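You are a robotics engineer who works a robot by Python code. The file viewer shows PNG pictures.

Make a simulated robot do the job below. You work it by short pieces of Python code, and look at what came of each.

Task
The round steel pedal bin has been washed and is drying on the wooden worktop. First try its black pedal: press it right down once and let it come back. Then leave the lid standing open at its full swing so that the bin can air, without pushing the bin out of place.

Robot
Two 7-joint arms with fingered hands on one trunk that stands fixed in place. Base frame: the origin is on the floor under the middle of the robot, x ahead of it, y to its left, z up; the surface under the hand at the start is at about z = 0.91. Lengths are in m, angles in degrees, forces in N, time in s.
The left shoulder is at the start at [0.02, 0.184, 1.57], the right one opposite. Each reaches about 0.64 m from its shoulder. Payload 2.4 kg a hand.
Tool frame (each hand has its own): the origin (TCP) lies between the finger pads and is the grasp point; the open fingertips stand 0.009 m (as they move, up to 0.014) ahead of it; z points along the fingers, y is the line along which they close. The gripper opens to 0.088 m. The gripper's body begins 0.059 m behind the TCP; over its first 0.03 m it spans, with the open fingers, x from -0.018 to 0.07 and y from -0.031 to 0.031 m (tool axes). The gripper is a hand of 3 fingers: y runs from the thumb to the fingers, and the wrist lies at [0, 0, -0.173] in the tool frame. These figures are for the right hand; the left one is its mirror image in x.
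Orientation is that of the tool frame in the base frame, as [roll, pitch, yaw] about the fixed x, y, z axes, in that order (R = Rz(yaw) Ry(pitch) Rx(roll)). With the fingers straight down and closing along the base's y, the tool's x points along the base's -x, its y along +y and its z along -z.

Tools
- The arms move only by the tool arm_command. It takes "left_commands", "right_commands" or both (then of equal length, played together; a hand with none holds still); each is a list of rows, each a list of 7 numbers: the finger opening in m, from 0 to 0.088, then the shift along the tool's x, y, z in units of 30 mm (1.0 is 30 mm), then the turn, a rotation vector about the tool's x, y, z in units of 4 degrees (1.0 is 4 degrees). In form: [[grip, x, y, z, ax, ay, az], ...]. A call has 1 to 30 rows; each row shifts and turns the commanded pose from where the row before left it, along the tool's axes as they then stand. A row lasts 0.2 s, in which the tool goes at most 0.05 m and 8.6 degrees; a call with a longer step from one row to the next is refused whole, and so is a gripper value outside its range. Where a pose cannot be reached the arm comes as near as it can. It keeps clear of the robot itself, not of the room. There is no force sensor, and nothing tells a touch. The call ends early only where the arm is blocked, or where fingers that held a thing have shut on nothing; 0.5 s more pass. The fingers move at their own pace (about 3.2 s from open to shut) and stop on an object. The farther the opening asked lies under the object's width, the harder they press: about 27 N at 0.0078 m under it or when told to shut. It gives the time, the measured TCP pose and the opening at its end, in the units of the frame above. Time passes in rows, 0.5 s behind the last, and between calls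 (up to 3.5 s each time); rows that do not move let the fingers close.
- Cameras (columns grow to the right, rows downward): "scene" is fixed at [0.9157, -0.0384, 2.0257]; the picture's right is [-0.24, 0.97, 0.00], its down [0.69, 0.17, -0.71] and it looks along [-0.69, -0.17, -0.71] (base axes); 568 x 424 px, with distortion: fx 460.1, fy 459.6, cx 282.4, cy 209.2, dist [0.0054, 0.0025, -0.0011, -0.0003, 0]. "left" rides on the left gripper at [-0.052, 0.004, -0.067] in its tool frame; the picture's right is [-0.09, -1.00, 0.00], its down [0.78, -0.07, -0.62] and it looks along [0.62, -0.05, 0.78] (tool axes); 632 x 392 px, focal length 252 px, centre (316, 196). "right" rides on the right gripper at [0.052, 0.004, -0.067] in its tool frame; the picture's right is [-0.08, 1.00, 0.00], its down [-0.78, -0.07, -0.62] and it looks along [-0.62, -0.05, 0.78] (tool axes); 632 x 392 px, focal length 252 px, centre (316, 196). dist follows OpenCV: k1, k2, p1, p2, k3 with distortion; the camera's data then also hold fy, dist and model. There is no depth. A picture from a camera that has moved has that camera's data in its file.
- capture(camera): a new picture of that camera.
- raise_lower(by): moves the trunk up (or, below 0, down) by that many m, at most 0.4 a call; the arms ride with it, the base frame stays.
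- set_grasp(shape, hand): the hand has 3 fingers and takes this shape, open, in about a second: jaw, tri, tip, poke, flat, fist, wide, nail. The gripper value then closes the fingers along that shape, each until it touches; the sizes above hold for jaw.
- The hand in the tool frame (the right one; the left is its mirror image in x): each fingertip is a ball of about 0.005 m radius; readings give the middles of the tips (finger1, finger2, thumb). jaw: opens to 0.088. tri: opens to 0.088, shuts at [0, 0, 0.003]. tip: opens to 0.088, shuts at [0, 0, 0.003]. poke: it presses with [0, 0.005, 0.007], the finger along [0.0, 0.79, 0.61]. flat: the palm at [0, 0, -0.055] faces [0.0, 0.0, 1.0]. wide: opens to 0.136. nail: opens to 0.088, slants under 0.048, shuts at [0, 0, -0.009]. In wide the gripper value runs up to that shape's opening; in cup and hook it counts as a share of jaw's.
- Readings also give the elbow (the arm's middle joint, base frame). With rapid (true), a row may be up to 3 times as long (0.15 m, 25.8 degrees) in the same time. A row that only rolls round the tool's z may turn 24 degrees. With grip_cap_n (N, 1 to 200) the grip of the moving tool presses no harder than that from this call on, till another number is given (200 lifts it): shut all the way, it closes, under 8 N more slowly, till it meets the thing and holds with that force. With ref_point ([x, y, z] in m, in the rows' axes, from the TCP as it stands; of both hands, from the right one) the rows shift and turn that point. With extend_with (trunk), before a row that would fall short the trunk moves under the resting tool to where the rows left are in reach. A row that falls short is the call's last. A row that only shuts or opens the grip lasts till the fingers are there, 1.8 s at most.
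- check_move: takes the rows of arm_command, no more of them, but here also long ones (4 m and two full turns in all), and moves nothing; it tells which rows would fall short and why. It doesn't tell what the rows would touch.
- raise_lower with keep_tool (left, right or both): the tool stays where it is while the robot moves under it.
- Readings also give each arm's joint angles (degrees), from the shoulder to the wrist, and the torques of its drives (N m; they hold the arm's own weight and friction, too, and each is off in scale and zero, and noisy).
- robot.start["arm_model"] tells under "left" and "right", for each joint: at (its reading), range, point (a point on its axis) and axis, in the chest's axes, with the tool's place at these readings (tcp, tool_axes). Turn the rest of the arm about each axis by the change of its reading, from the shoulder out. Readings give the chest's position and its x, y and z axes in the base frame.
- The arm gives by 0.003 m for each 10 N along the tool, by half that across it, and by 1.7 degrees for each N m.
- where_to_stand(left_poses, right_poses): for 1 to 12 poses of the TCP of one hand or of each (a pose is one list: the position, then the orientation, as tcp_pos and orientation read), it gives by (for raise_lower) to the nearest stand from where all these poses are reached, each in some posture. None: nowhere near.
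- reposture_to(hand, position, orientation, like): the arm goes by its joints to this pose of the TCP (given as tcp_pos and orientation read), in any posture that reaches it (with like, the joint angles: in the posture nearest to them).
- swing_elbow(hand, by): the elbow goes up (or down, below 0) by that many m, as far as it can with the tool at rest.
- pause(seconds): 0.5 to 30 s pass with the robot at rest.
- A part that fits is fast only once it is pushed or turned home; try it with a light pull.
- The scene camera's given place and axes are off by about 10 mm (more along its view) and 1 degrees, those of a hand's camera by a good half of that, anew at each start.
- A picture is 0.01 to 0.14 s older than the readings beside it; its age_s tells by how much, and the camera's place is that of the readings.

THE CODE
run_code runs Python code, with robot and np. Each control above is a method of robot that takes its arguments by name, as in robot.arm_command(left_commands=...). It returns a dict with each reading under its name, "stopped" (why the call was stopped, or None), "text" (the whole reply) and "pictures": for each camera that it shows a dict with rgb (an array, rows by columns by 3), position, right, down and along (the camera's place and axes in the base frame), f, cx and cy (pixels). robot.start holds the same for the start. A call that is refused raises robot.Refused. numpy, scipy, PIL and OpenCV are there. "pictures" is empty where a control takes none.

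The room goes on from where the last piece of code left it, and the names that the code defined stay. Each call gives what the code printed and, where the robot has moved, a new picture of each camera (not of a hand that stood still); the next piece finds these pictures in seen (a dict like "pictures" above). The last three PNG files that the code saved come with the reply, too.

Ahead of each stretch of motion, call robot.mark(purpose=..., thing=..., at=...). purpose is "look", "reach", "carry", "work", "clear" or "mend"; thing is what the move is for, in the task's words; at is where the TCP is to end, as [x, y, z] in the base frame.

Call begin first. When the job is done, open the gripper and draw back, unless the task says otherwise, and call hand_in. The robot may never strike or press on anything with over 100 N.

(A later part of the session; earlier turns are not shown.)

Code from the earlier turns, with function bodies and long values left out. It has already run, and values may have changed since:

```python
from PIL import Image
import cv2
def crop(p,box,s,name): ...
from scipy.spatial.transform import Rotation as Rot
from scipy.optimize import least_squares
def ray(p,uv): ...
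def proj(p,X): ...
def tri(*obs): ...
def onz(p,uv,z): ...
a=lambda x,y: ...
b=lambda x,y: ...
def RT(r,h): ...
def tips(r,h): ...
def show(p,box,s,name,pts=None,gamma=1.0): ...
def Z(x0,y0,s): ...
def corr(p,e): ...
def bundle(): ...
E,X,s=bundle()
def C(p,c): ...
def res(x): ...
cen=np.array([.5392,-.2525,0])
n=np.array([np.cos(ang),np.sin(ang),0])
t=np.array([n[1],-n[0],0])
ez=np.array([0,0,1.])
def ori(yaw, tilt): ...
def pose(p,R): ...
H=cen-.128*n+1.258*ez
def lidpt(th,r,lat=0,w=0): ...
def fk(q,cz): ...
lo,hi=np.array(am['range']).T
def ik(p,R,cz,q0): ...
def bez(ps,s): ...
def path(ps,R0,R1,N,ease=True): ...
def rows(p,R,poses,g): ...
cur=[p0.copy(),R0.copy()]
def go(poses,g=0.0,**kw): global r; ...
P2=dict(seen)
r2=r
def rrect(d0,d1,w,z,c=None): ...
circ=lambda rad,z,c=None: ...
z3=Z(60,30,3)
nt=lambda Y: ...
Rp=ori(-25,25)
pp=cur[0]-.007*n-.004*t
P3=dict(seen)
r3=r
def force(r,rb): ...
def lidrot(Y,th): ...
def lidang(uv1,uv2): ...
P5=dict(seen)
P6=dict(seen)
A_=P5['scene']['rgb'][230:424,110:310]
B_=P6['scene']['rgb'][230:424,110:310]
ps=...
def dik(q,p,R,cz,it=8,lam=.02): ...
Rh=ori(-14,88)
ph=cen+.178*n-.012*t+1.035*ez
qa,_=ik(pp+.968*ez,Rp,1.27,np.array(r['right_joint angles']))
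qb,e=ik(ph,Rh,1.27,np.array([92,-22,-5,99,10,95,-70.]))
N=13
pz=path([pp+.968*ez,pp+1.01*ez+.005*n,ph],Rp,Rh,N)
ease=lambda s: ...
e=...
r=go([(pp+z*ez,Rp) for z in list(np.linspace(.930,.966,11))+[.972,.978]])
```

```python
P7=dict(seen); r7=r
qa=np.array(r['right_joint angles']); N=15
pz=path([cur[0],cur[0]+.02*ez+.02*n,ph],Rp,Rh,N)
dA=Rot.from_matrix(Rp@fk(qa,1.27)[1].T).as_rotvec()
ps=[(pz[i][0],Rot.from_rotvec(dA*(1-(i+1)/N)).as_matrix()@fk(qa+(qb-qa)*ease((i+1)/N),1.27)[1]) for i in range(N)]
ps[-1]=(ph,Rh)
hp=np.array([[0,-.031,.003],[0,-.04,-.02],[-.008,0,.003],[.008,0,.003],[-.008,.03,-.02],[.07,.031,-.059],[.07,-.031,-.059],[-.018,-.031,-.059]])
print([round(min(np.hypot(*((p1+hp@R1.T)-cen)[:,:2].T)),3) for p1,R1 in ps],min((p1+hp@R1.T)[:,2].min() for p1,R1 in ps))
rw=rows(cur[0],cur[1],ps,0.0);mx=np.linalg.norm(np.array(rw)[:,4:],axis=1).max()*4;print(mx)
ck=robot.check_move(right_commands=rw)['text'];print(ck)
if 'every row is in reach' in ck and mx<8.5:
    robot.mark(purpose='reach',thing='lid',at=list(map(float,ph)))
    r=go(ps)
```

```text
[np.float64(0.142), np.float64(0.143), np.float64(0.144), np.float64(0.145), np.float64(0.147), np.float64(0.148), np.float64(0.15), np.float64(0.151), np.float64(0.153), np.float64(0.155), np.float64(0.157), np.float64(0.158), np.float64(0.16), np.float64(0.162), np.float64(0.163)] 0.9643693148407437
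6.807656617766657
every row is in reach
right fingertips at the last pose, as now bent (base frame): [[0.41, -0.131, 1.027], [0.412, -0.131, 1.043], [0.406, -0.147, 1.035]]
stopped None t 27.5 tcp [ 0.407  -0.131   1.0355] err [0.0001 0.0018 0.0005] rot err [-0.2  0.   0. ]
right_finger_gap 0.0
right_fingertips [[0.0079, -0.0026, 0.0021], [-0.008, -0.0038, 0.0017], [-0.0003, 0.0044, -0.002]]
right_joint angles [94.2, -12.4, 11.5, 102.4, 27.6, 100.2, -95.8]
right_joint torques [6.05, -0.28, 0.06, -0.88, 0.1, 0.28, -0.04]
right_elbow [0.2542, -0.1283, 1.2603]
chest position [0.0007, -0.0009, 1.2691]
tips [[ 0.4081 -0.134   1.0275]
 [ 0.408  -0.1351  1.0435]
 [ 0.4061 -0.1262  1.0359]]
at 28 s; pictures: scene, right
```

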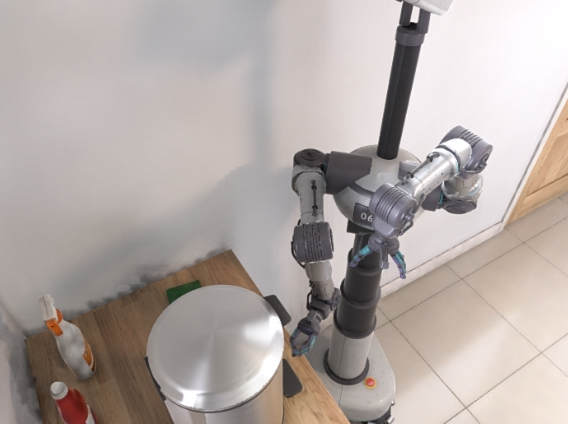

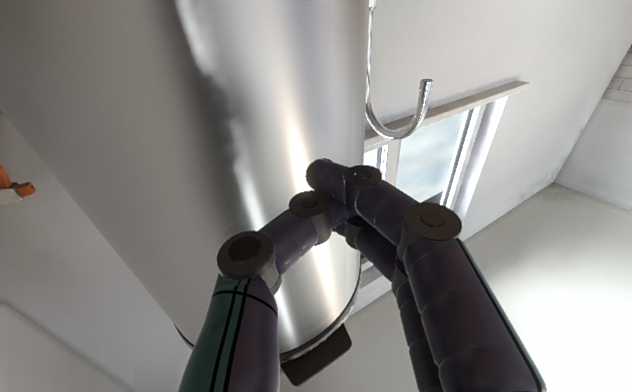

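```python
P8=dict(seen); r8=r
robot.mark(purpose='reach',thing='lid',at=list(map(float,ph+.2*ez)))
r=robot.raise_lower(by=.2);print(r['text'])
cur[0]=cur[0]+.2*ez
```

```text
t: 31.6
left_tcp_pos: [0.3252, 0.0157, 1.4998]
left_orientation: [180.0, -0.1, 180.0]
left_finger_gap: 0.0878
left_shape: jaw
left_fingertips: [[-0.0072, 0.0493, 0.0033], [0.0082, 0.0494, 0.0029], [0.0002, -0.0503, 0.0026]]
left_joint angles: [154.9, -7.7, 33.2, 71.6, -7.6, -83.3, 124.2]
left_joint torques: [3.78, 1.73, 0.32, -2.82, -0.01, -0.07, 0.01]
left_elbow: [0.1381, 0.1371, 1.6762]
right_tcp_pos: [0.4065, -0.13, 1.2353]
right_orientation: [-176.4, 88.0, 169.6]
right_finger_gap: 0.0
right_shape: jaw
right_fingertips: [[0.0081, -0.0064, 0.0012], [-0.0078, -0.0061, 0.0015], [-0.001, 0.0018, -0.0022]]
right_joint angles: [93.5, -12.3, 11.5, 101.9, 27.3, 100.3, -95.8]
right_joint torques: [6.89, 0.56, 0.54, -0.41, 0.08, 0.24, -0.01]
right_elbow: [0.2544, -0.1263, 1.459]
trunk travel left (down, up): [-0.684, 0.146]
chest position: [0.0003, 0.0002, 1.47]
chest axes: [[1.0, 0.0, -0.0003], [0.0, 1.0, 0.0], [0.0003, 0.0, 1.0]]
at 32 s; pictures: scene, right, left
```

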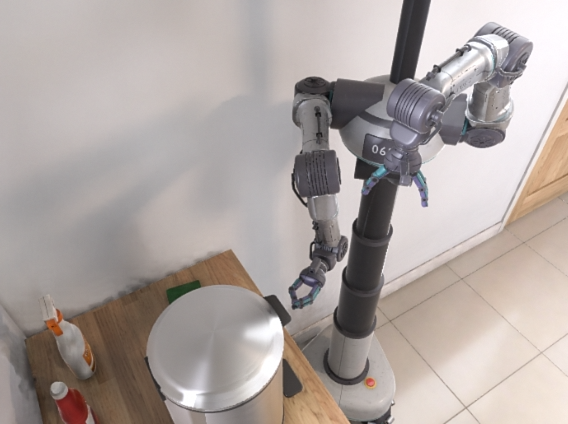

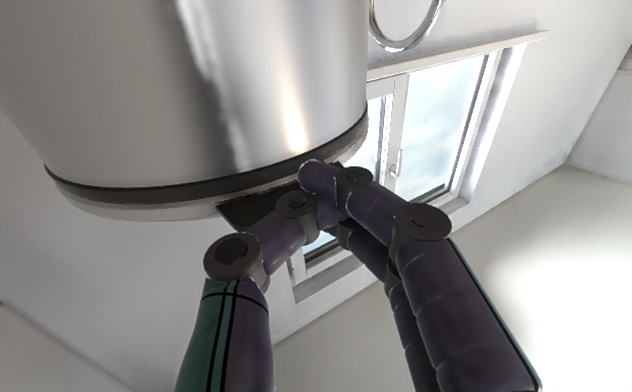

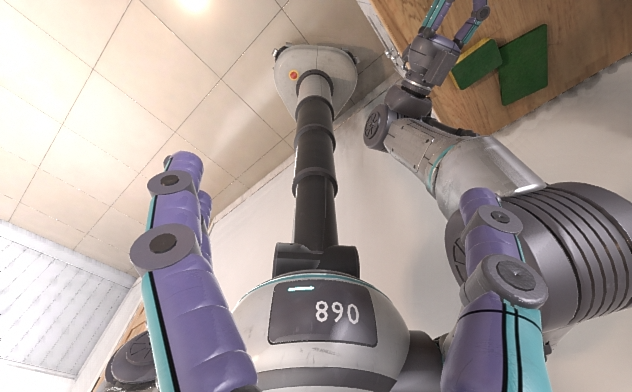

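```python
P9=dict(seen); r9=r
show(C(P9['right'],'right'),(30,80,400,280),4,'a.png',rrect(.122,.1445,.035,1.26)+list(tips(r,'right')),gamma=.55)
show(C(P8['right'],'right'),(160,240,400,392),5,'b.png',rrect(.122,.1445,.035,1.26),gamma=.55)
show(C(P9['scene'],'scene'),(240,240,360,350),8,'c.png',tips(r,'right'),gamma=.7)
```

```text
at 32 s; pictures: a.png, b.png, c.png
```

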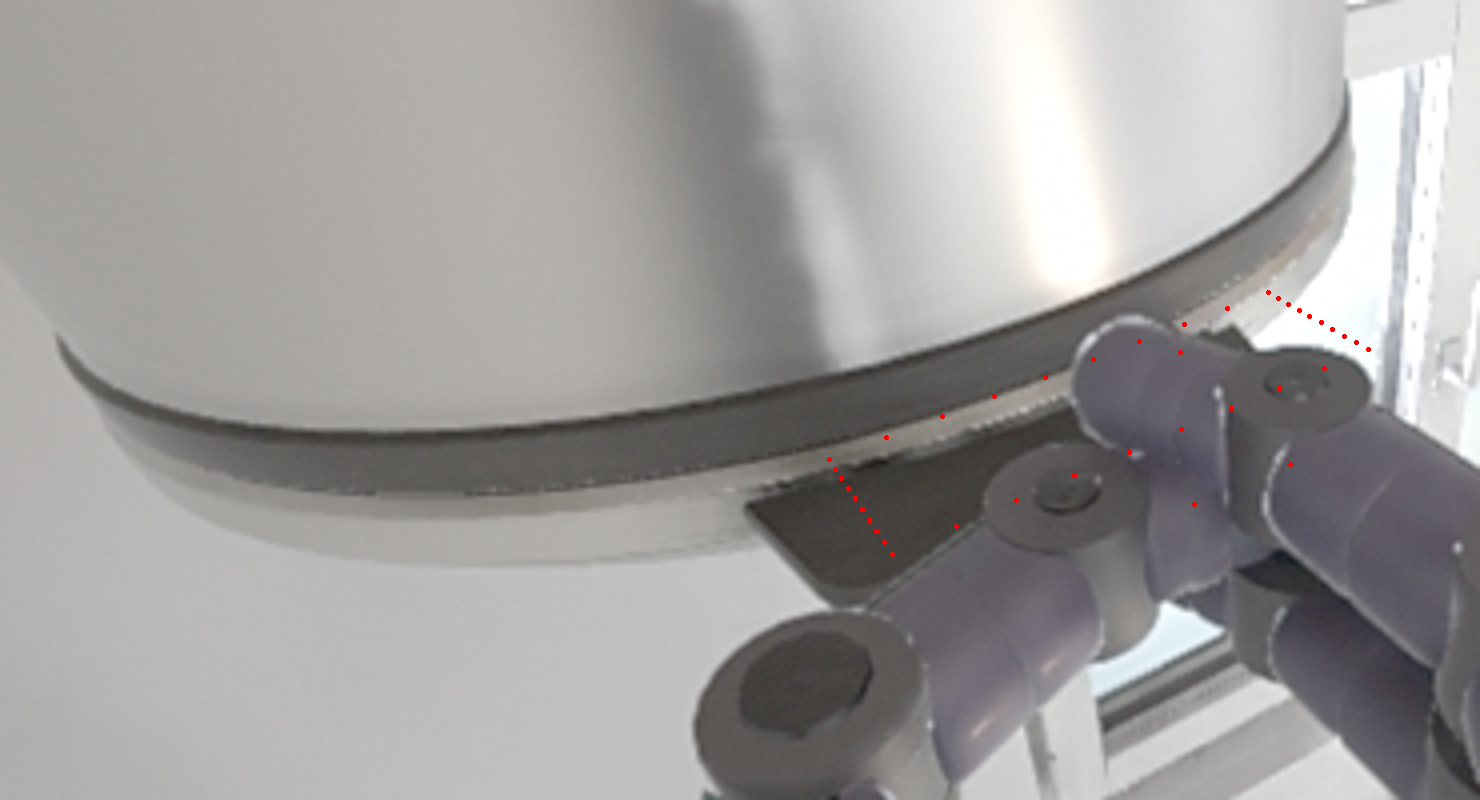

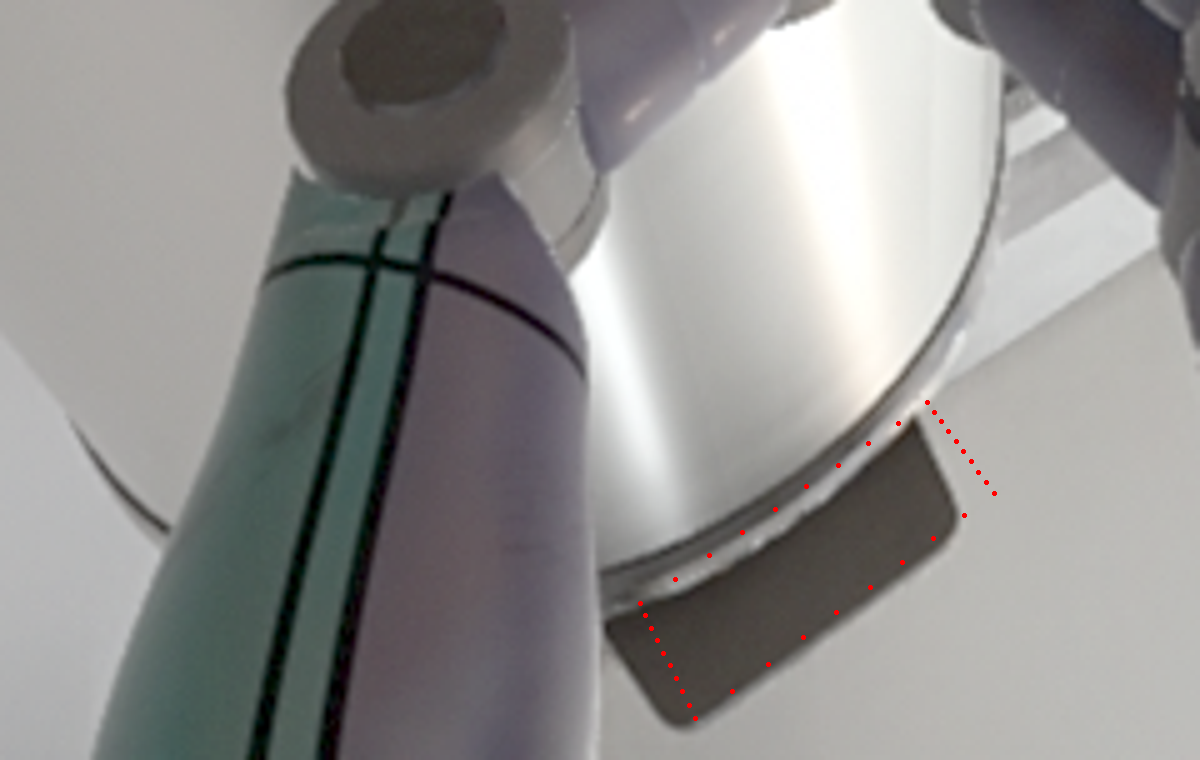

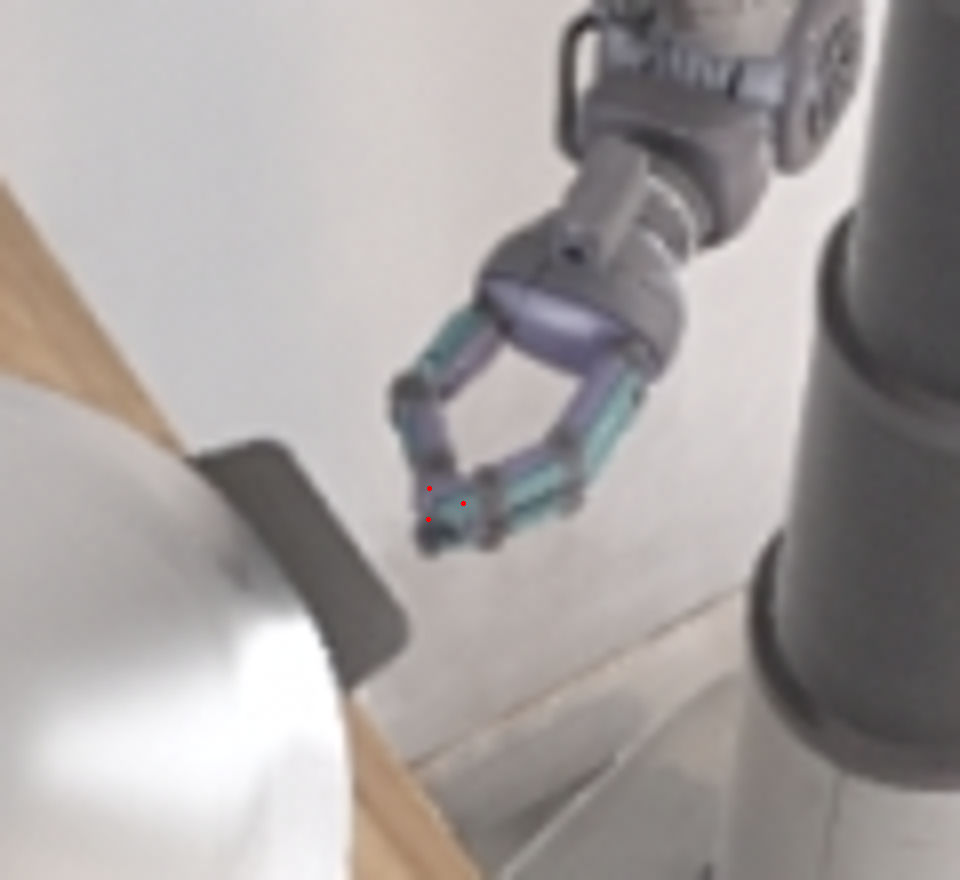

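```python
E0=E.copy()
z9=Z(30,80,4); z8=Z(160,240,5)
for P,rr,uv in ((P2,r2,z3(823,428)),(P3,r3,z3(768,455)),(P9,r9,z9(1140,385))):
    print(np.array(uv)-proj(C(P['right'],'right'),tips(rr,'right')[0])[0])
E[2,0]+=.002;E[2,1]-=.0028
c9,c8=C(P9['right'],'right'),C(P8['right'],'right')
for nm,u,v in (('rootL',z9(745,505),z8(601,627)),('rootR',z9(1235,326),z8(916,415)),('cornerL',z9(838,606),z8(678,729))):
    Y,e=tri((c9,u),(c8,v));print(nm,nt(Y),e)
ring9=[z9(*q) for q in [(62,350),(130,405),(250,432),(400,440),(600,422),(800,383),(1000,330),(1150,272),(1280,195),(1340,120)]]
ring8=[z8(*q) for q in [(100,468),(160,528),(610,577),(750,513),(870,415),(960,300),(998,190)]]
def res(x):
    return [np.hypot(*(onz(p,uv,x[2])[:2]-x[:2]))-x[3] for p,pts in ((c9,ring9),(c8,ring8)) for uv in pts]
s=least_squares(res,[.54,-.25,1.25,.124]);print('ring',s.x,nt(s.x[:3]),np.std(s.fun))
for z in (1.26,1.263): print([nt(onz(c8,z8(*q),z)) for q in [(720,712),(930,560)]],nt(onz(c9,z9(930,560),z)))
print([nt(x) for x in tips(r,'right')],nt(cur[0]),nt(RT(r,'right')[1]))
```

```text
[-2.0237 10.7849]
[-6.3487  0.1877]
[-10.1553   8.1241]
rootL [ 0.1197 -0.0419  1.2611] [0.0016, 0.0016]
rootR [0.1193 0.0347 1.2636] [0.0014, 0.0014]
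cornerL [ 0.1416 -0.0374  1.264 ] [0.0019, 0.0019]
ring [ 0.5355 -0.2516  1.2474  0.121 ] [ 0.0032 -0.002   1.2474] 0.0009565594938749367
[array([ 0.1451, -0.0279,  1.26  ]), array([0.1462, 0.0197, 1.26  ])] [ 0.1453 -0.0286  1.26  ]
[array([ 0.1441, -0.0277,  1.263 ]), array([0.1452, 0.0204, 1.263 ])] [ 0.1417 -0.0278  1.263 ]
[array([ 0.1761, -0.0153,  1.2272]), array([ 0.1756, -0.0146,  1.2431]), array([ 0.1831, -0.01  ,  1.2364])] [ 0.178 -0.012  1.235] [ 0.1803 -0.0104  1.2353]
at 32 s; pictures: none, as the robot has not moved
```

```python
off=np.array([-.0078,-.005,.0015])   # upper fingertip in the tool frame
bias=np.array([0,.002,0])            # measured minus commanded
def tcp_for(Y,R): return Y-R@off-bias
pu=tcp_for(lidpt(0,.262,-.015,-.008),Rh)
ps=path([cur[0],np.r_[pu[:2]+.004*n[:2],cur[0][2]],pu],Rh,Rh,5)
print(nt(pu))
robot.mark(purpose='reach',thing='lid',at=list(map(float,pu)))
r=go(ps)
```

```text
[ 0.1367 -0.0131  1.2423]
stopped None t 34.0 tcp [ 0.4342 -0.1611  1.242 ] err [-0.0006  0.0021 -0.0003] rot err [-0.1  0.1  0.1]
right_finger_gap 0.03
right_fingertips [[0.0085, -0.0057, 0.0022], [-0.0083, -0.0065, 0.0018], [0.0003, 0.0004, -0.0033]]
right_joint angles [95.9, -8.5, 7.3, 99.2, 23.3, 93.5, -94.7]
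right_joint torques [6.75, 0.2, 0.16, -0.64, 0.08, 0.27, 0.0]
right_elbow [0.2582, -0.1465, 1.4694]
chest position [0.0003, 0.0002, 1.47]
tips [[ 0.4347 -0.1671  1.2334]
 [ 0.4347 -0.1679  1.2502]
 [ 0.4311 -0.1599  1.2418]]
at 34 s; pictures: scene, right
```

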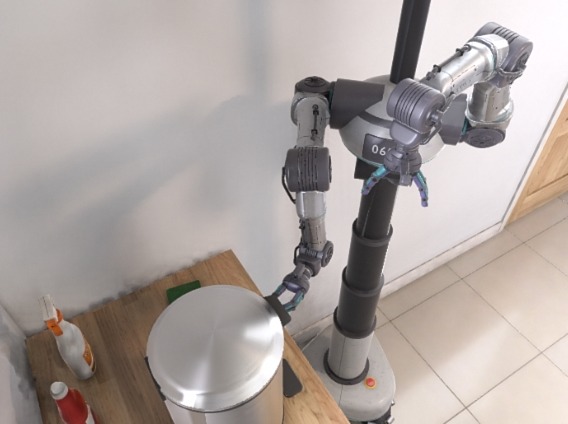

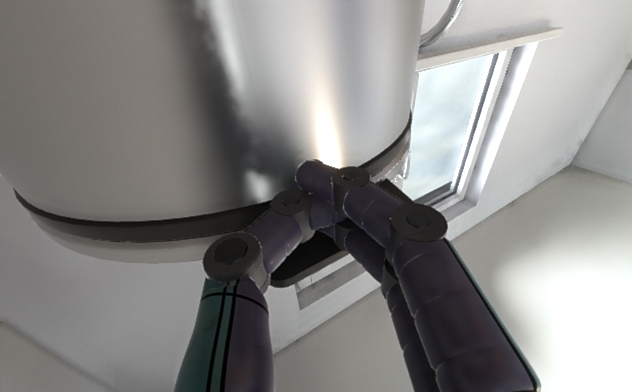

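```python
P10=dict(seen); r10=r
ths=[0,1.5,4,7.5,12,17,22,27,31.5,35.5,38.5,40]
ps=[(tcp_for(lidpt(th,.262,-.015,-.001),Rh),Rh) for th in ths]
ck=robot.check_move(right_commands=rows(cur[0],cur[1],ps,0.0))['text'];print(ck)
if 'every row is in reach' in ck:
    robot.mark(purpose='work',thing='lid',at=list(map(float,ps[-1][0])))
    r=go(ps);print(force(r,r10))
```

```text
every row is in reach
right fingertips at the last pose, as now bent (base frame): [[0.476, -0.212, 1.41], [0.476, -0.212, 1.426], [0.472, -0.204, 1.418]]
stopped None t 39.2 tcp [ 0.4768 -0.2052  1.4174] err [-0.0002  0.0017 -0.0005] rot err [-0.1  0.1  0.1]
right_finger_gap 0.0
right_fingertips [[0.0085, 0.0, 0.0034], [-0.0081, 0.0, 0.003], [0.0003, 0.0008, -0.0037]]
right_joint angles [134.8, -0.3, 4.9, 114.5, 19.0, 69.5, -99.7]
right_joint torques [7.17, 0.56, -0.4, -1.92, -0.03, 0.36, 0.04]
right_elbow [0.2063, -0.1819, 1.6209]
chest position [0.0001, -0.0006, 1.4697]
tips [[ 0.4798 -0.206   1.4088]
 [ 0.48   -0.206   1.4254]
 [ 0.4734 -0.2035  1.4172]]
[ 6.1469 -1.6285  0.2035]
at 39 s; pictures: scene, right
```

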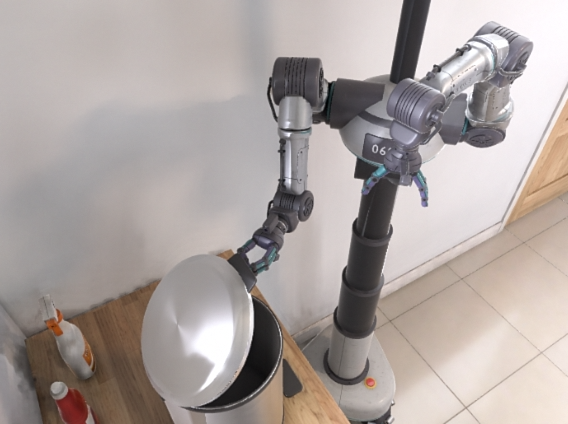

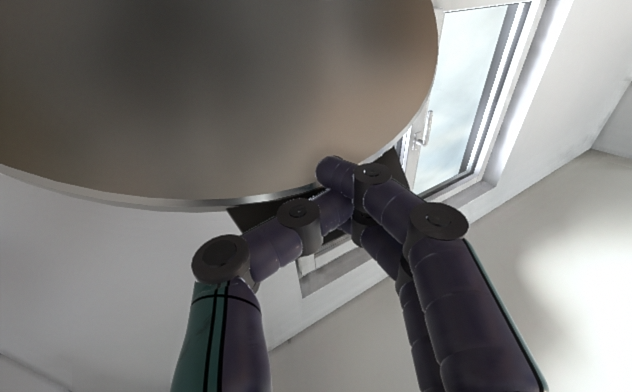

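```python
P11=dict(seen); r11=r
show(C(P11['scene'],'scene'),(120,200,330,424),5,'a.png',gamma=.8)
print(lidang((237.5,252),(257,279.5)))
def arc(ths,th0=40,th1=90):
    out=[]
    for th in ths:
        s=min(1,(th-th0)/(th1-th0))
        R=ori(-14-3*s,88+6*s)
        out.append((tcp_for(lidpt(th,.262-.001*s,-.015-.012*s,-.001),R),R))
    return out
ths=[42,46,51,56,61,66,71,75,79,82,85,87,89,90,91,92,93,94,95]
ps=arc(ths)
print(robot.check_move(right_commands=rows(cur[0],cur[1],ps,0.0))['text'])
q=np.array(r['right_joint angles'])
for th,(p1,R1) in zip(ths,ps):
    q,e=dik(q,p1,R1,1.47);print(th,p1,q.round(0),round(e,1))
```

```text
(array([40.2687]), array([ 0.38  ,  0.576 , -0.7327,  0.5614]))
every row is in reach
right fingertips at the last pose, as now bent (base frame): [[0.628, -0.375, 1.503], [0.627, -0.375, 1.519], [0.621, -0.372, 1.51]]
42 [ 0.4808 -0.2115  1.4248] [ 136.    0.    4.  113.   18.   68. -100.] 0.0
46 [ 0.489  -0.2214  1.4379] [ 137.    2.    3.  111.   17.   65. -101.] 0.0
51 [ 0.5002 -0.2345  1.453 ] [ 138.    3.    1.  108.   16.   60. -101.] 0.0
56 [ 0.5122 -0.2486  1.4666] [ 139.    5.   -0.  104.   14.   56. -102.] 0.0
61 [ 0.5249 -0.2634  1.4785] [ 138.    7.   -1.   99.   12.   52. -102.] 0.0
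66 [ 0.5384 -0.279   1.4886] [ 137.    8.   -2.   93.   11.   48. -102.] 0.0
71 [ 0.5524 -0.2951  1.497 ] [ 135.   10.   -3.   86.    9.   44. -102.] 0.0
75 [ 0.5639 -0.3084  1.5023] [ 133.   12.   -3.   80.    8.   41. -101.] 0.0
79 [ 0.5756 -0.3218  1.5064] [ 130.   13.   -3.   73.    6.   37. -101.] 0.0
82 [ 0.5845 -0.332   1.5086] [ 127.   14.   -3.   67.    5.   34. -100.] 0.0
85 [ 0.5935 -0.3423  1.5101] [ 124.   15.   -3.   61.    4.   31. -100.] 0.0
87 [ 0.5995 -0.3492  1.5108] [122.  16.  -2.  56.   3.  29. -99.] 0.0
89 [ 0.6055 -0.3561  1.5111] [119.  17.  -2.  50.   2.  26. -98.] 0.0
90 [ 0.6086 -0.3596  1.5111] [118.  17.  -1.  47.   2.  25. -98.] 0.0
91 [ 0.6117 -0.3628  1.5111] [116.  17.  -1.  44.   1.  23. -98.] 0.0
92 [ 0.6149 -0.3661  1.511 ] [114.  18.  -0.  40.   0.  21. -97.] 0.0
93 [ 0.618  -0.3694  1.5108] [112.  18.   0.  35.  -1.  19. -96.] 0.0
94 [ 0.6212 -0.3727  1.5105] [109.  18.   1.  29.  -2.  16. -95.] 0.0
95 [ 0.6244 -0.3759  1.5102] [104.  18.   3.  20.  -4.  11. -93.] 0.1
at 39 s; pictures: scene, a.png
```

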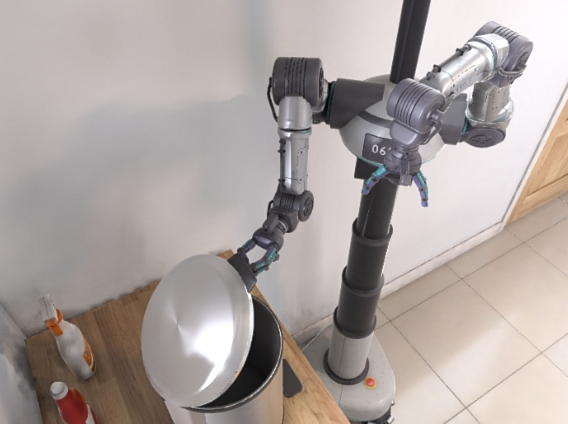

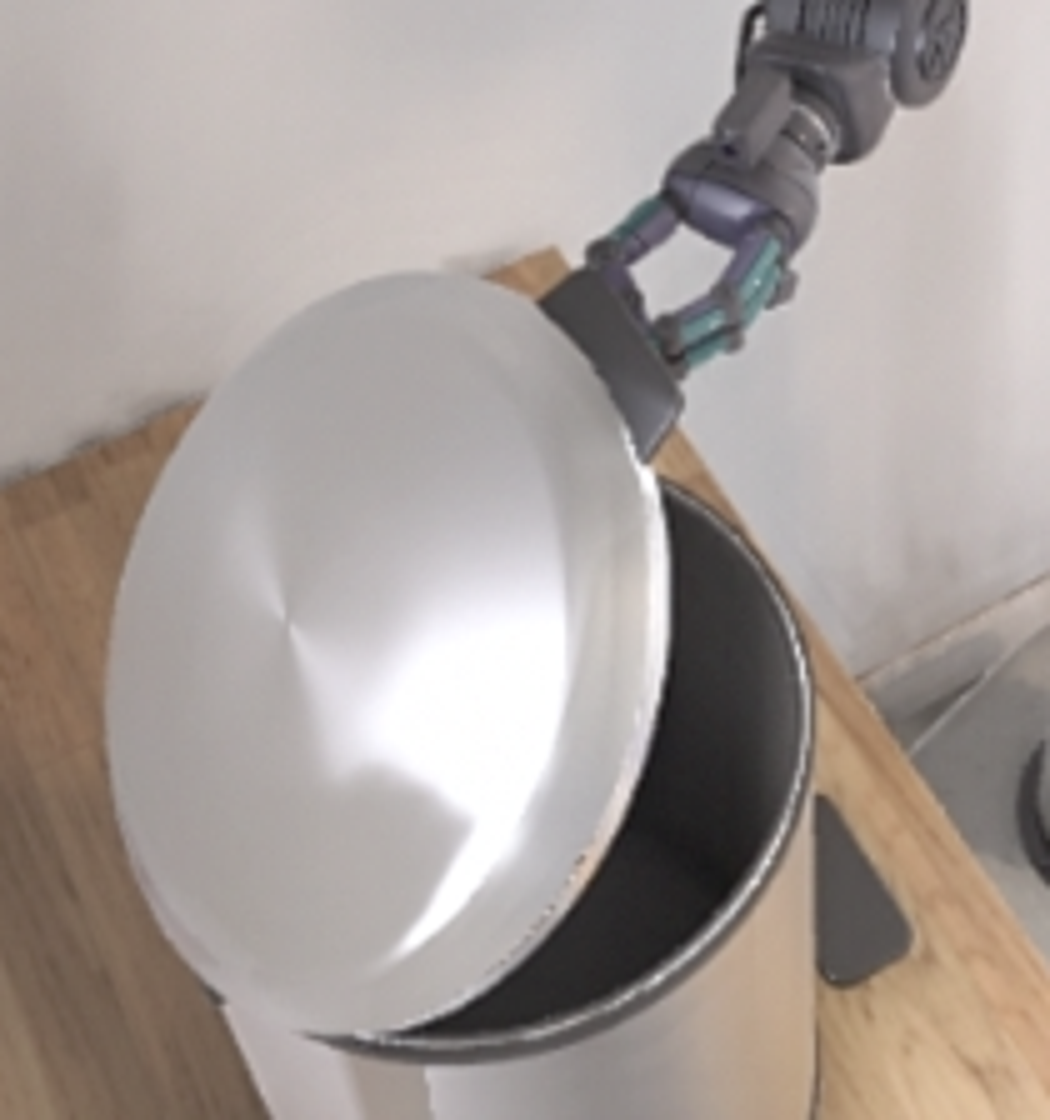

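```python
ps=arc([42,46,51,56,61,66,70.5,74.5,78,81,83,85,86.5,88,89])
robot.mark(purpose='work',thing='lid',at=list(map(float,ps[-1][0])))
r=go(ps)
```

```text
stopped None t 42.7 tcp [ 0.6051 -0.3543  1.5108] err [-0.0004  0.0018 -0.0003] rot err [-0.  -0.1 -0.1]
right_finger_gap 0.0
right_fingertips [[0.0085, 0.0, 0.0034], [-0.008, 0.0, 0.0032], [0.0004, 0.0013, -0.0031]]
right_joint angles [119.5, 16.3, -2.5, 51.3, 2.4, 27.1, -98.0]
right_joint torques [7.73, -0.69, 0.16, -2.97, -0.02, 0.31, 0.04]
right_elbow [0.2326, -0.2501, 1.5607]
chest position [0.0002, -0.0006, 1.4694]
tips [[ 0.6089 -0.3555  1.5026]
 [ 0.6076 -0.3551  1.519 ]
 [ 0.6025 -0.3522  1.5102]]
at 43 s; pictures: scene, right
```

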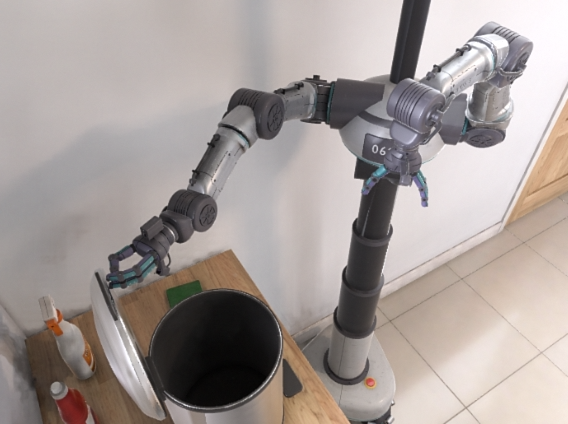

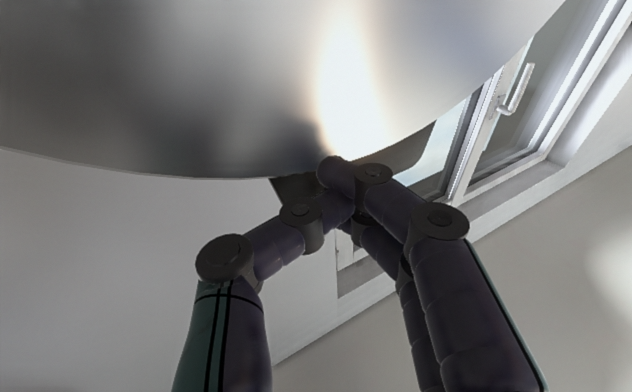

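```python
P12=dict(seen); r12=r
c1=robot.capture(camera='scene'); d1=robot.capture(camera='right')
print(c1.get('t'),d1.get('t'))
A_=P12['scene']['rgb'][230:424,30:230];B_=c1['pictures']['scene']['rgb'][230:424,30:230]
Image.fromarray(np.hstack([A_,B_])).resize((1600,776),Image.BICUBIC).save('a.png')
Image.fromarray(d1['pictures']['right']['rgb']).save('b.png')
```

```text
None None
at 43 s; pictures: a.png, b.png
```

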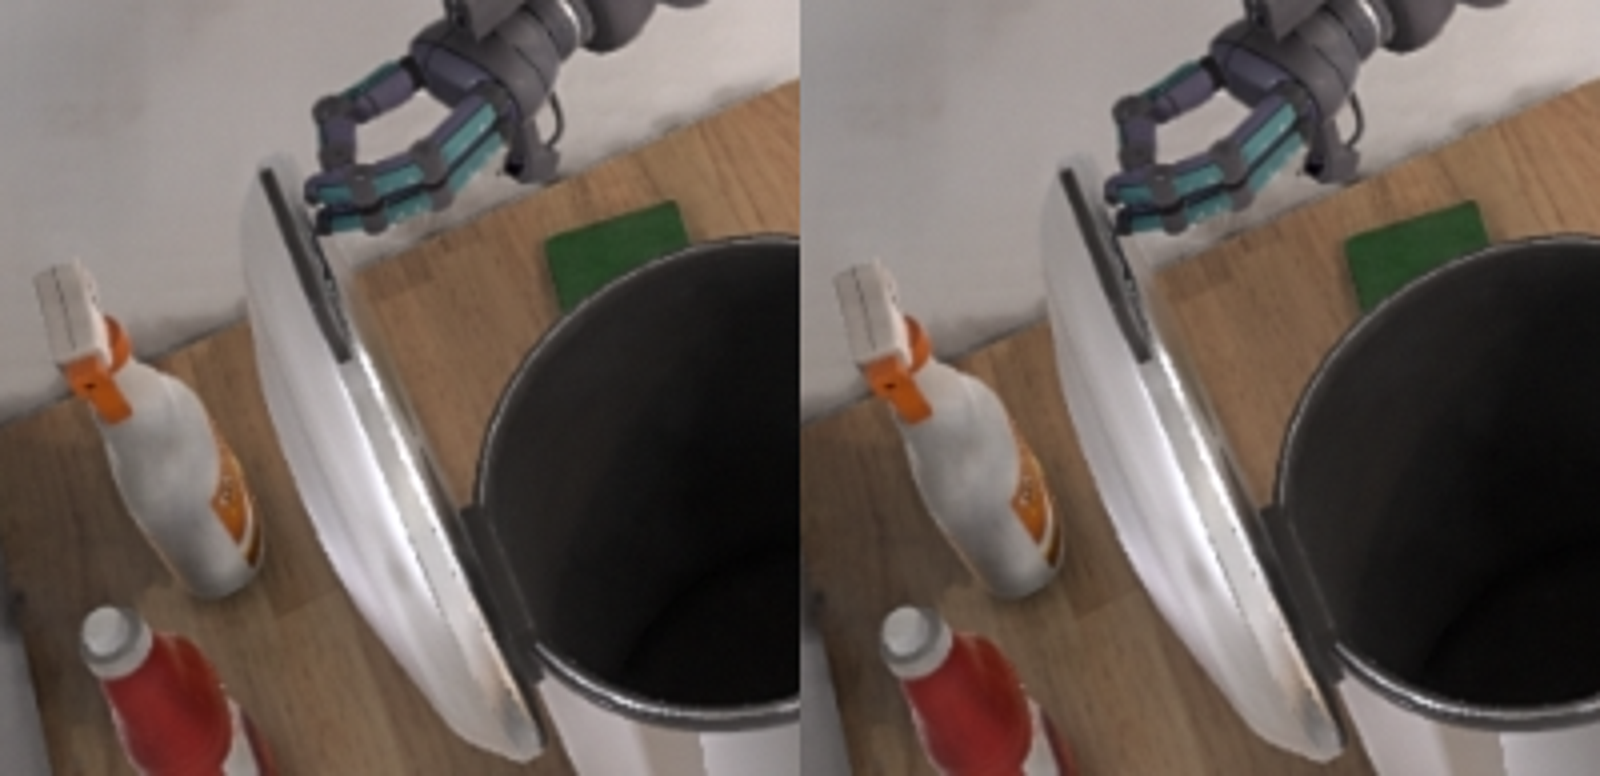

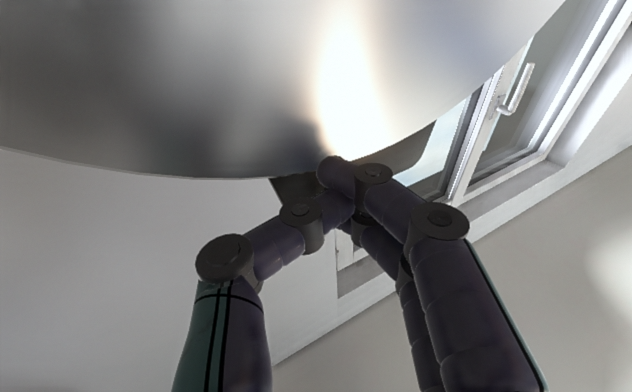

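```python
zz=Z(30,230,4)
print(lidang(zz(266,172),zz(342,360)))
def binshift(Pa,Pb,box=(225,300,288,420)):
    g=lambda P:cv2.cvtColor(P['scene']['rgb'],cv2.COLOR_RGB2GRAY)[box[1]:box[3],box[0]:box[2]].astype(np.float32)
    W=np.eye(2,3,dtype=np.float32)
    cc,W=cv2.findTransformECC(g(Pa),g(Pb),W,cv2.MOTION_TRANSLATION)
    return round(cc,3),W[:,2]
print(binshift(P5,P12,(215,295,280,420)))
c12=C(P12['right'],'right')
show(c12,(150,60,480,260),4,'a.png',[lidpt(90,.128+.1255*np.cos(u),.1255*np.sin(u)-.003,-.001) for u in np.arange(-1.5,1.5,.05)]+list(tips(r,'right')),gamma=.6)
```

```text
(array([90.7002]), array([ -0.7832,  -2.2001,  -6.521 , -14.1162]))
(0.999, array([-0.059 ,  0.0231], dtype=float32))
at 43 s; pictures: a.png
```

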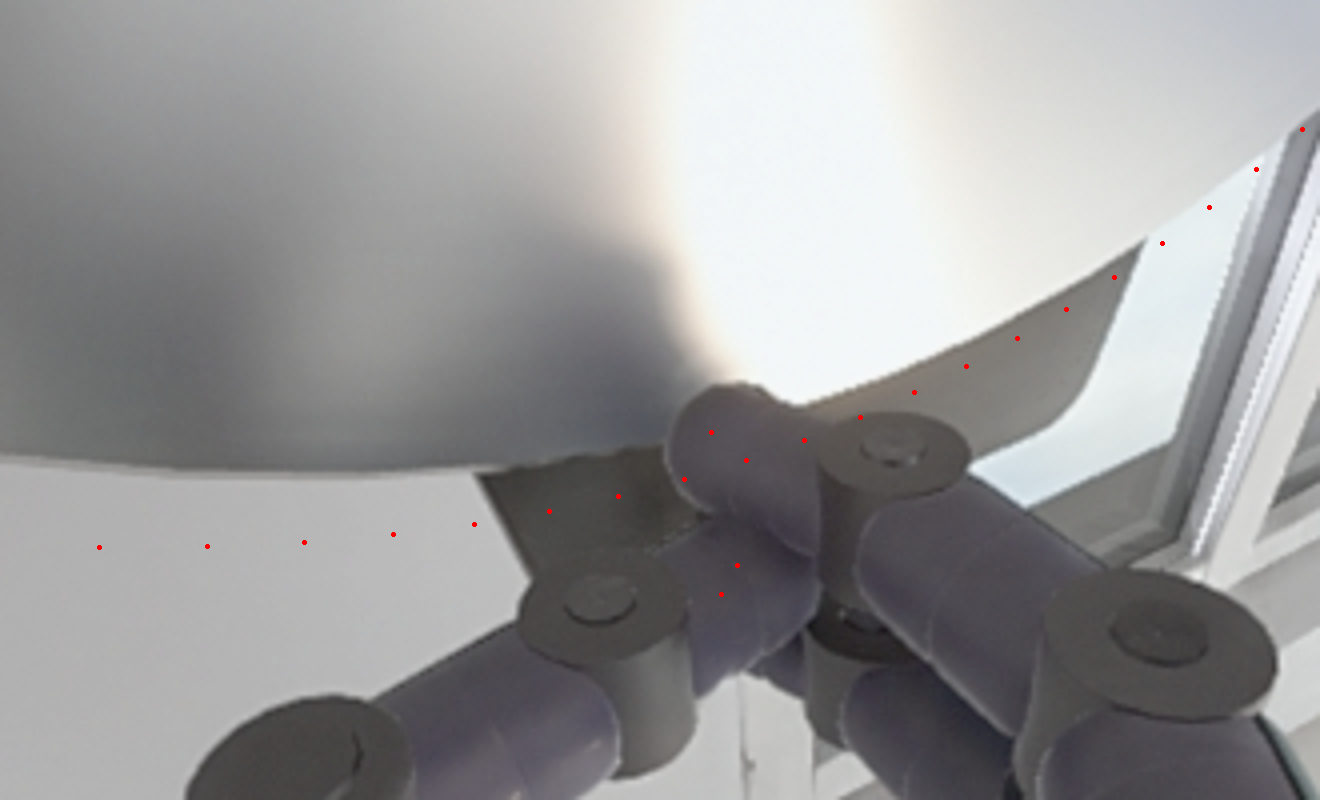

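```python
z12=Z(150,60,4)
rim=[(0,146),(60,159),(120,170)]+[z12(*q) for q in [(100,462),(300,472),(460,466),(620,448),(850,391),(1000,322),(1130,250),(1300,123)]]+[(520,48),(565,0)]
def fitlid(cam,rim,free_r=False):
    def res(x):
        th=np.radians(x[0]);u=np.cos(th)*n+np.sin(th)*ez;w=-np.sin(th)*n+np.cos(th)*ez;out=[]
        for uv in rim:
            o,d=ray(cam,uv);Y=o+d*((H-o)@w)/(d@w)
            out.append((np.hypot((Y-H)@u-x[1],(Y-H)@t-x[2])-RL)*1000)
        return out
    s=least_squares(res,[90,.128,0],x_scale=[1,.005,.005]);return s.x,np.std(s.fun)
for RL in (.122,.124,.126):
    x,e=fitlid(c12,rim);th=np.radians(x[0]);w=-np.sin(th)*n+np.cos(th)*ez
    print(RL,x,e,'gaps',[round(-(Y-H)@w-.005,4) for Y in tips(r,'right')])
```

```text
0.122 [88.9786  0.1249  0.0003] 0.31874056793954386 gaps [np.float64(-0.0039), np.float64(-0.003), np.float64(0.0028)]
0.124 [89.2747  0.124   0.0014] 0.3097907965563614 gaps [np.float64(-0.0026), np.float64(-0.0016), np.float64(0.0041)]
0.126 [89.5719  0.1231  0.0025] 0.3004028238338998 gaps [np.float64(-0.0013), np.float64(-0.0003), np.float64(0.0054)]
at 43 s; pictures: none, as the robot has not moved
```

```python
ps=arc([89.7,90.5,91.3,92])
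robot.mark(purpose='work',thing='lid',at=list(map(float,ps[-1][0])))
r=go(ps);print(force(r,r12))
```

```text
stopped None t 43.8 tcp [ 0.6147 -0.3619  1.5109] err [-0.0002  0.0042 -0.0001] rot err [0.  0.2 0.1]
right_finger_gap 0.0
right_fingertips [[0.0085, 0.0, 0.0034], [-0.008, 0.0, 0.0032], [0.0004, 0.0013, -0.0031]]
right_joint angles [114.0, 17.3, -1.3, 40.4, 0.4, 21.4, -96.1]
right_joint torques [8.57, -0.01, -0.26, -2.96, 0.14, 0.33, -0.03]
right_elbow [0.2372, -0.2573, 1.5394]
chest position [-0.0006, 0.0006, 1.4709]
tips [[ 0.6185 -0.3631  1.5026]
 [ 0.6172 -0.3627  1.5191]
 [ 0.6121 -0.3598  1.5103]]
[-10.1817   1.5908   0.6131]
at 44 s; pictures: scene, right
```

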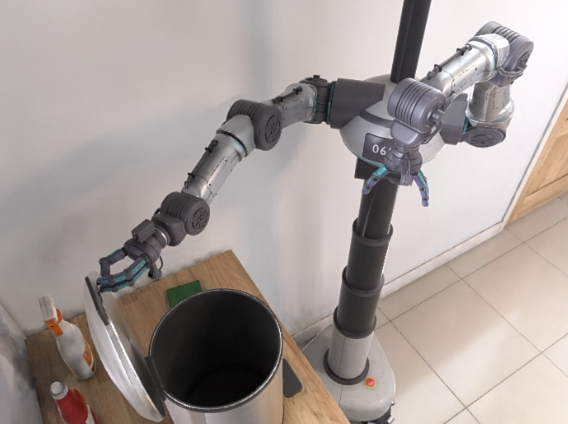

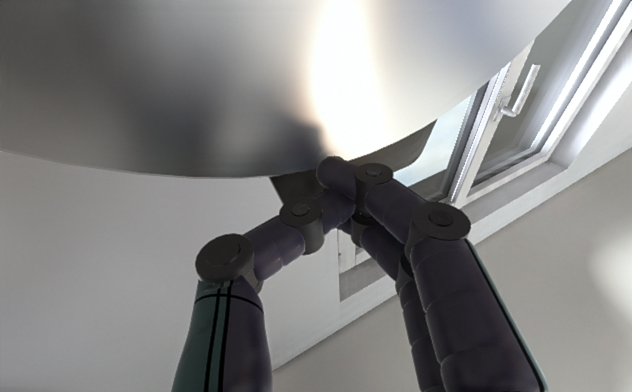

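```python
P13=dict(seen); r13=r
print(binshift(P5,P13,(215,295,280,420)))
c1=robot.capture(camera='scene')
A_=P13['scene']['rgb'][230:424,30:230];B_=c1['pictures']['scene']['rgb'][230:424,30:230]
Image.fromarray(np.hstack([A_,B_])).resize((1600,776),Image.BICUBIC).save('a.png')
sh=np.array([.02,-.185,1.47])
def side(th,rr,lat):
    Y=lidpt(th,rr,lat,-.001);d=Y-sh
    R=ori(np.degrees(np.arctan2(d[1],d[0]))-1,90+np.degrees(np.arctan2(d[2]-.008,np.hypot(*d[:2]))))
    return tcp_for(Y,R),R
for rr,lat in ((.261,-.027),(.23,-.055),(.2,-.08),(.16,-.1)):
    print(rr,lat,[(th,round(float(np.linalg.norm(side(th,rr,lat)[0]-sh)),3)) for th in (92,95,98,101,105,110)])
```

```text
(0.998, array([-0.2019, -0.0558], dtype=float32))
0.261 -0.027 [(92, 0.623), (95, 0.635), (98, 0.647), (101, 0.659), (105, 0.674), (110, 0.694)]
0.23 -0.055 [(92, 0.608), (95, 0.618), (98, 0.629), (101, 0.64), (105, 0.654), (110, 0.672)]
0.2 -0.08 [(92, 0.596), (95, 0.606), (98, 0.615), (101, 0.625), (105, 0.637), (110, 0.653)]
0.16 -0.1 [(92, 0.589), (95, 0.597), (98, 0.604), (101, 0.612), (105, 0.623), (110, 0.635)]
at 44 s; pictures: a.png
```

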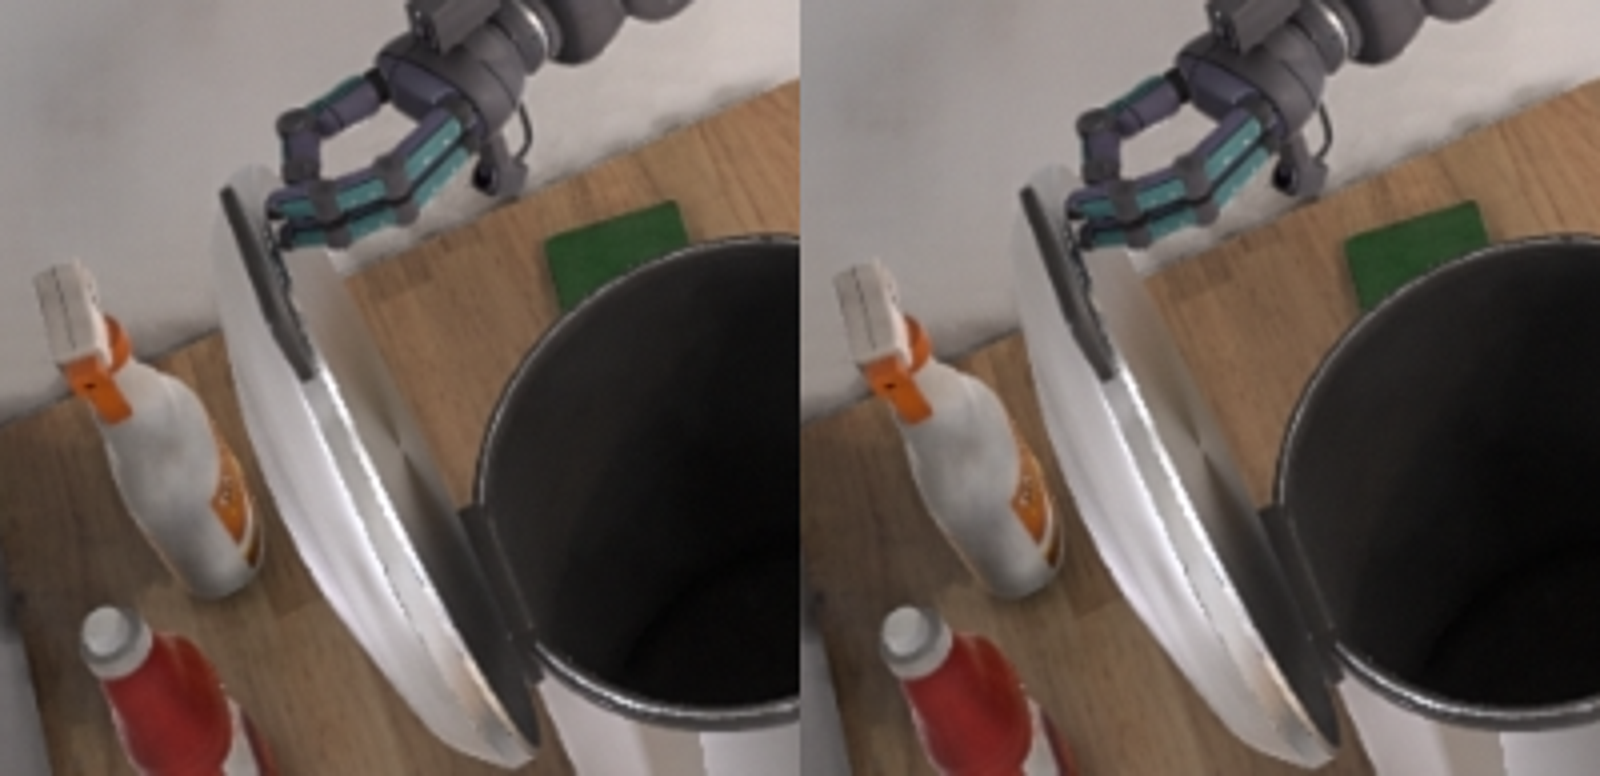

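```python
for nm,P in (('P6',P6),('P12',P12),('P13',P13),('c1',c1['pictures'])):
    print(nm,binshift(P5,P,(215,280,290,420)),binshift(P5,P,(320,300,400,400)))
print(binshift(P12,P13,(165,280,290,420)),binshift(P12,c1['pictures'],(165,280,290,420)))
A_=P12['scene']['rgb'][230:424,30:330].astype(float);B_=c1['pictures']['scene']['rgb'][230:424,30:330].astype(float)
B_*=np.median(A_/np.maximum(B_,1))
Image.fromarray(np.clip(128+3*(B_-A_),0,255).astype(np.uint8)).resize((1200,776),Image.BICUBIC).save('a.png')
```

```text
P6 (0.999, array([0.0092, 0.0437], dtype=float32)) (1.0, array([ 0.0459, -0.0172], dtype=float32))
P12 (0.988, array([0.0617, 0.0813], dtype=float32)) (0.996, array([-0.0077,  0.0402], dtype=float32))
P13 (0.988, array([-0.0764,  0.0009], dtype=float32)) (0.996, array([ 0.0192, -0.0055], dtype=float32))
c1 (0.988, array([-0.0777,  0.0024], dtype=float32)) (0.996, array([ 0.0184, -0.0024], dtype=float32))
(0.999, array([-0.1583, -0.0714], dtype=float32)) (0.999, array([-0.1582, -0.0734], dtype=float32))
at 44 s; pictures: a.png
```

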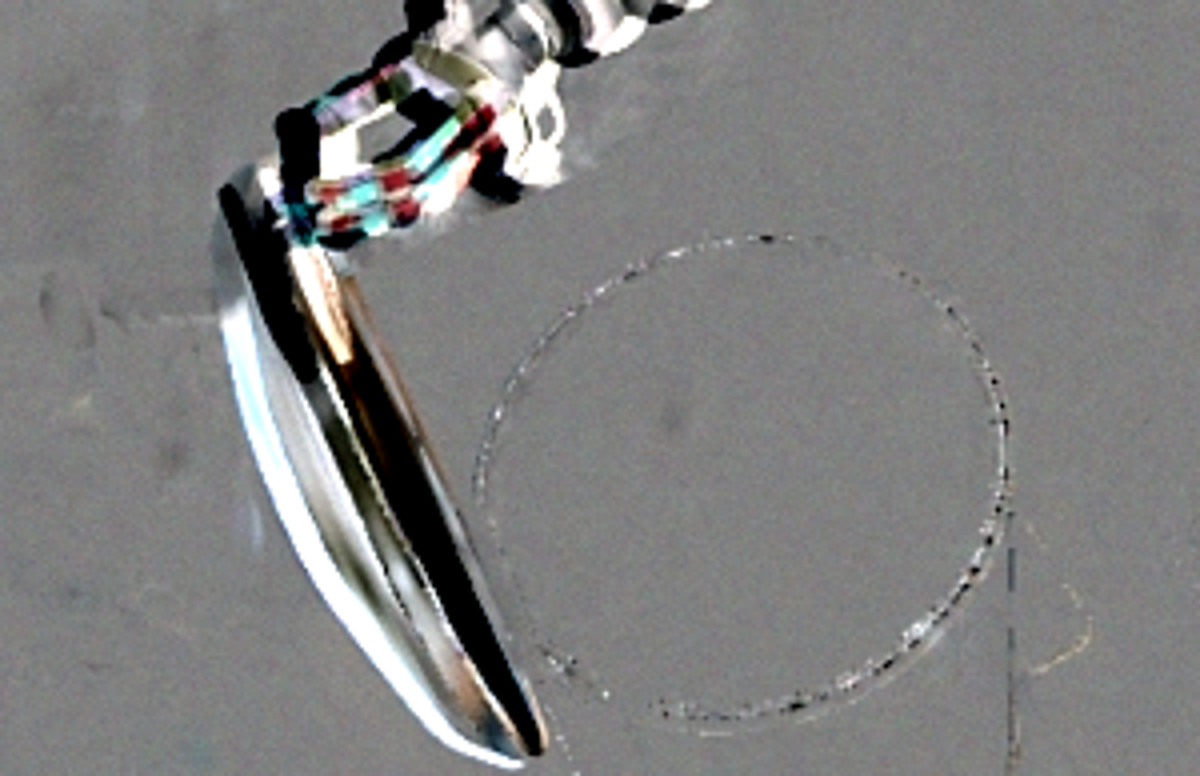

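```python
ps=arc([92.5,93])
robot.mark(purpose='work',thing='lid',at=list(map(float,ps[-1][0])))
r=go(ps)
c2=robot.capture(camera='scene')['pictures']
print(binshift(P12,c2,(165,280,290,420)),binshift(P13,c2,(165,280,290,420)),'tab',binshift(P13,c2,(80,270,125,335)))
def diff(Pa,Pb,name):
    A_=Pa['scene']['rgb'][230:424,30:330].astype(float);B_=Pb['scene']['rgb'][230:424,30:330].astype(float)
    B_*=np.median(A_/np.maximum(B_,1))
    Image.fromarray(np.clip(128+3*(B_-A_),0,255).astype(np.uint8)).resize((1200,776),Image.BICUBIC).save(name)
diff(P13,c2,'a.png')
```

```text
stopped None t 44.4 tcp [ 0.6176 -0.3662  1.5109] err [-0.0004  0.0032  0.0001] rot err [ 0.1  0.1 -0.1]
right_finger_gap 0.0
right_fingertips [[0.0079, 0.0008, 0.004], [-0.008, 0.0, 0.0032], [0.0004, 0.0013, -0.0031]]
right_joint angles [112.2, 17.5, -0.8, 36.7, -0.3, 19.4, -95.4]
right_joint torques [7.74, 0.23, -0.35, -3.33, 0.17, 0.23, 0.0]
right_elbow [0.2408, -0.2572, 1.5322]
chest position [-0.0007, 0.0008, 1.4709]
tips [[ 0.6222 -0.3668  1.5033]
 [ 0.6201 -0.367   1.5191]
 [ 0.6151 -0.3641  1.5103]]
(0.997, array([-2.5506, -2.0779], dtype=float32)) (0.996, array([-2.4391, -2.0212], dtype=float32)) tab (0.957, array([-1.6841,  0.6285], dtype=float32))
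at 45 s; pictures: scene, a.png
```

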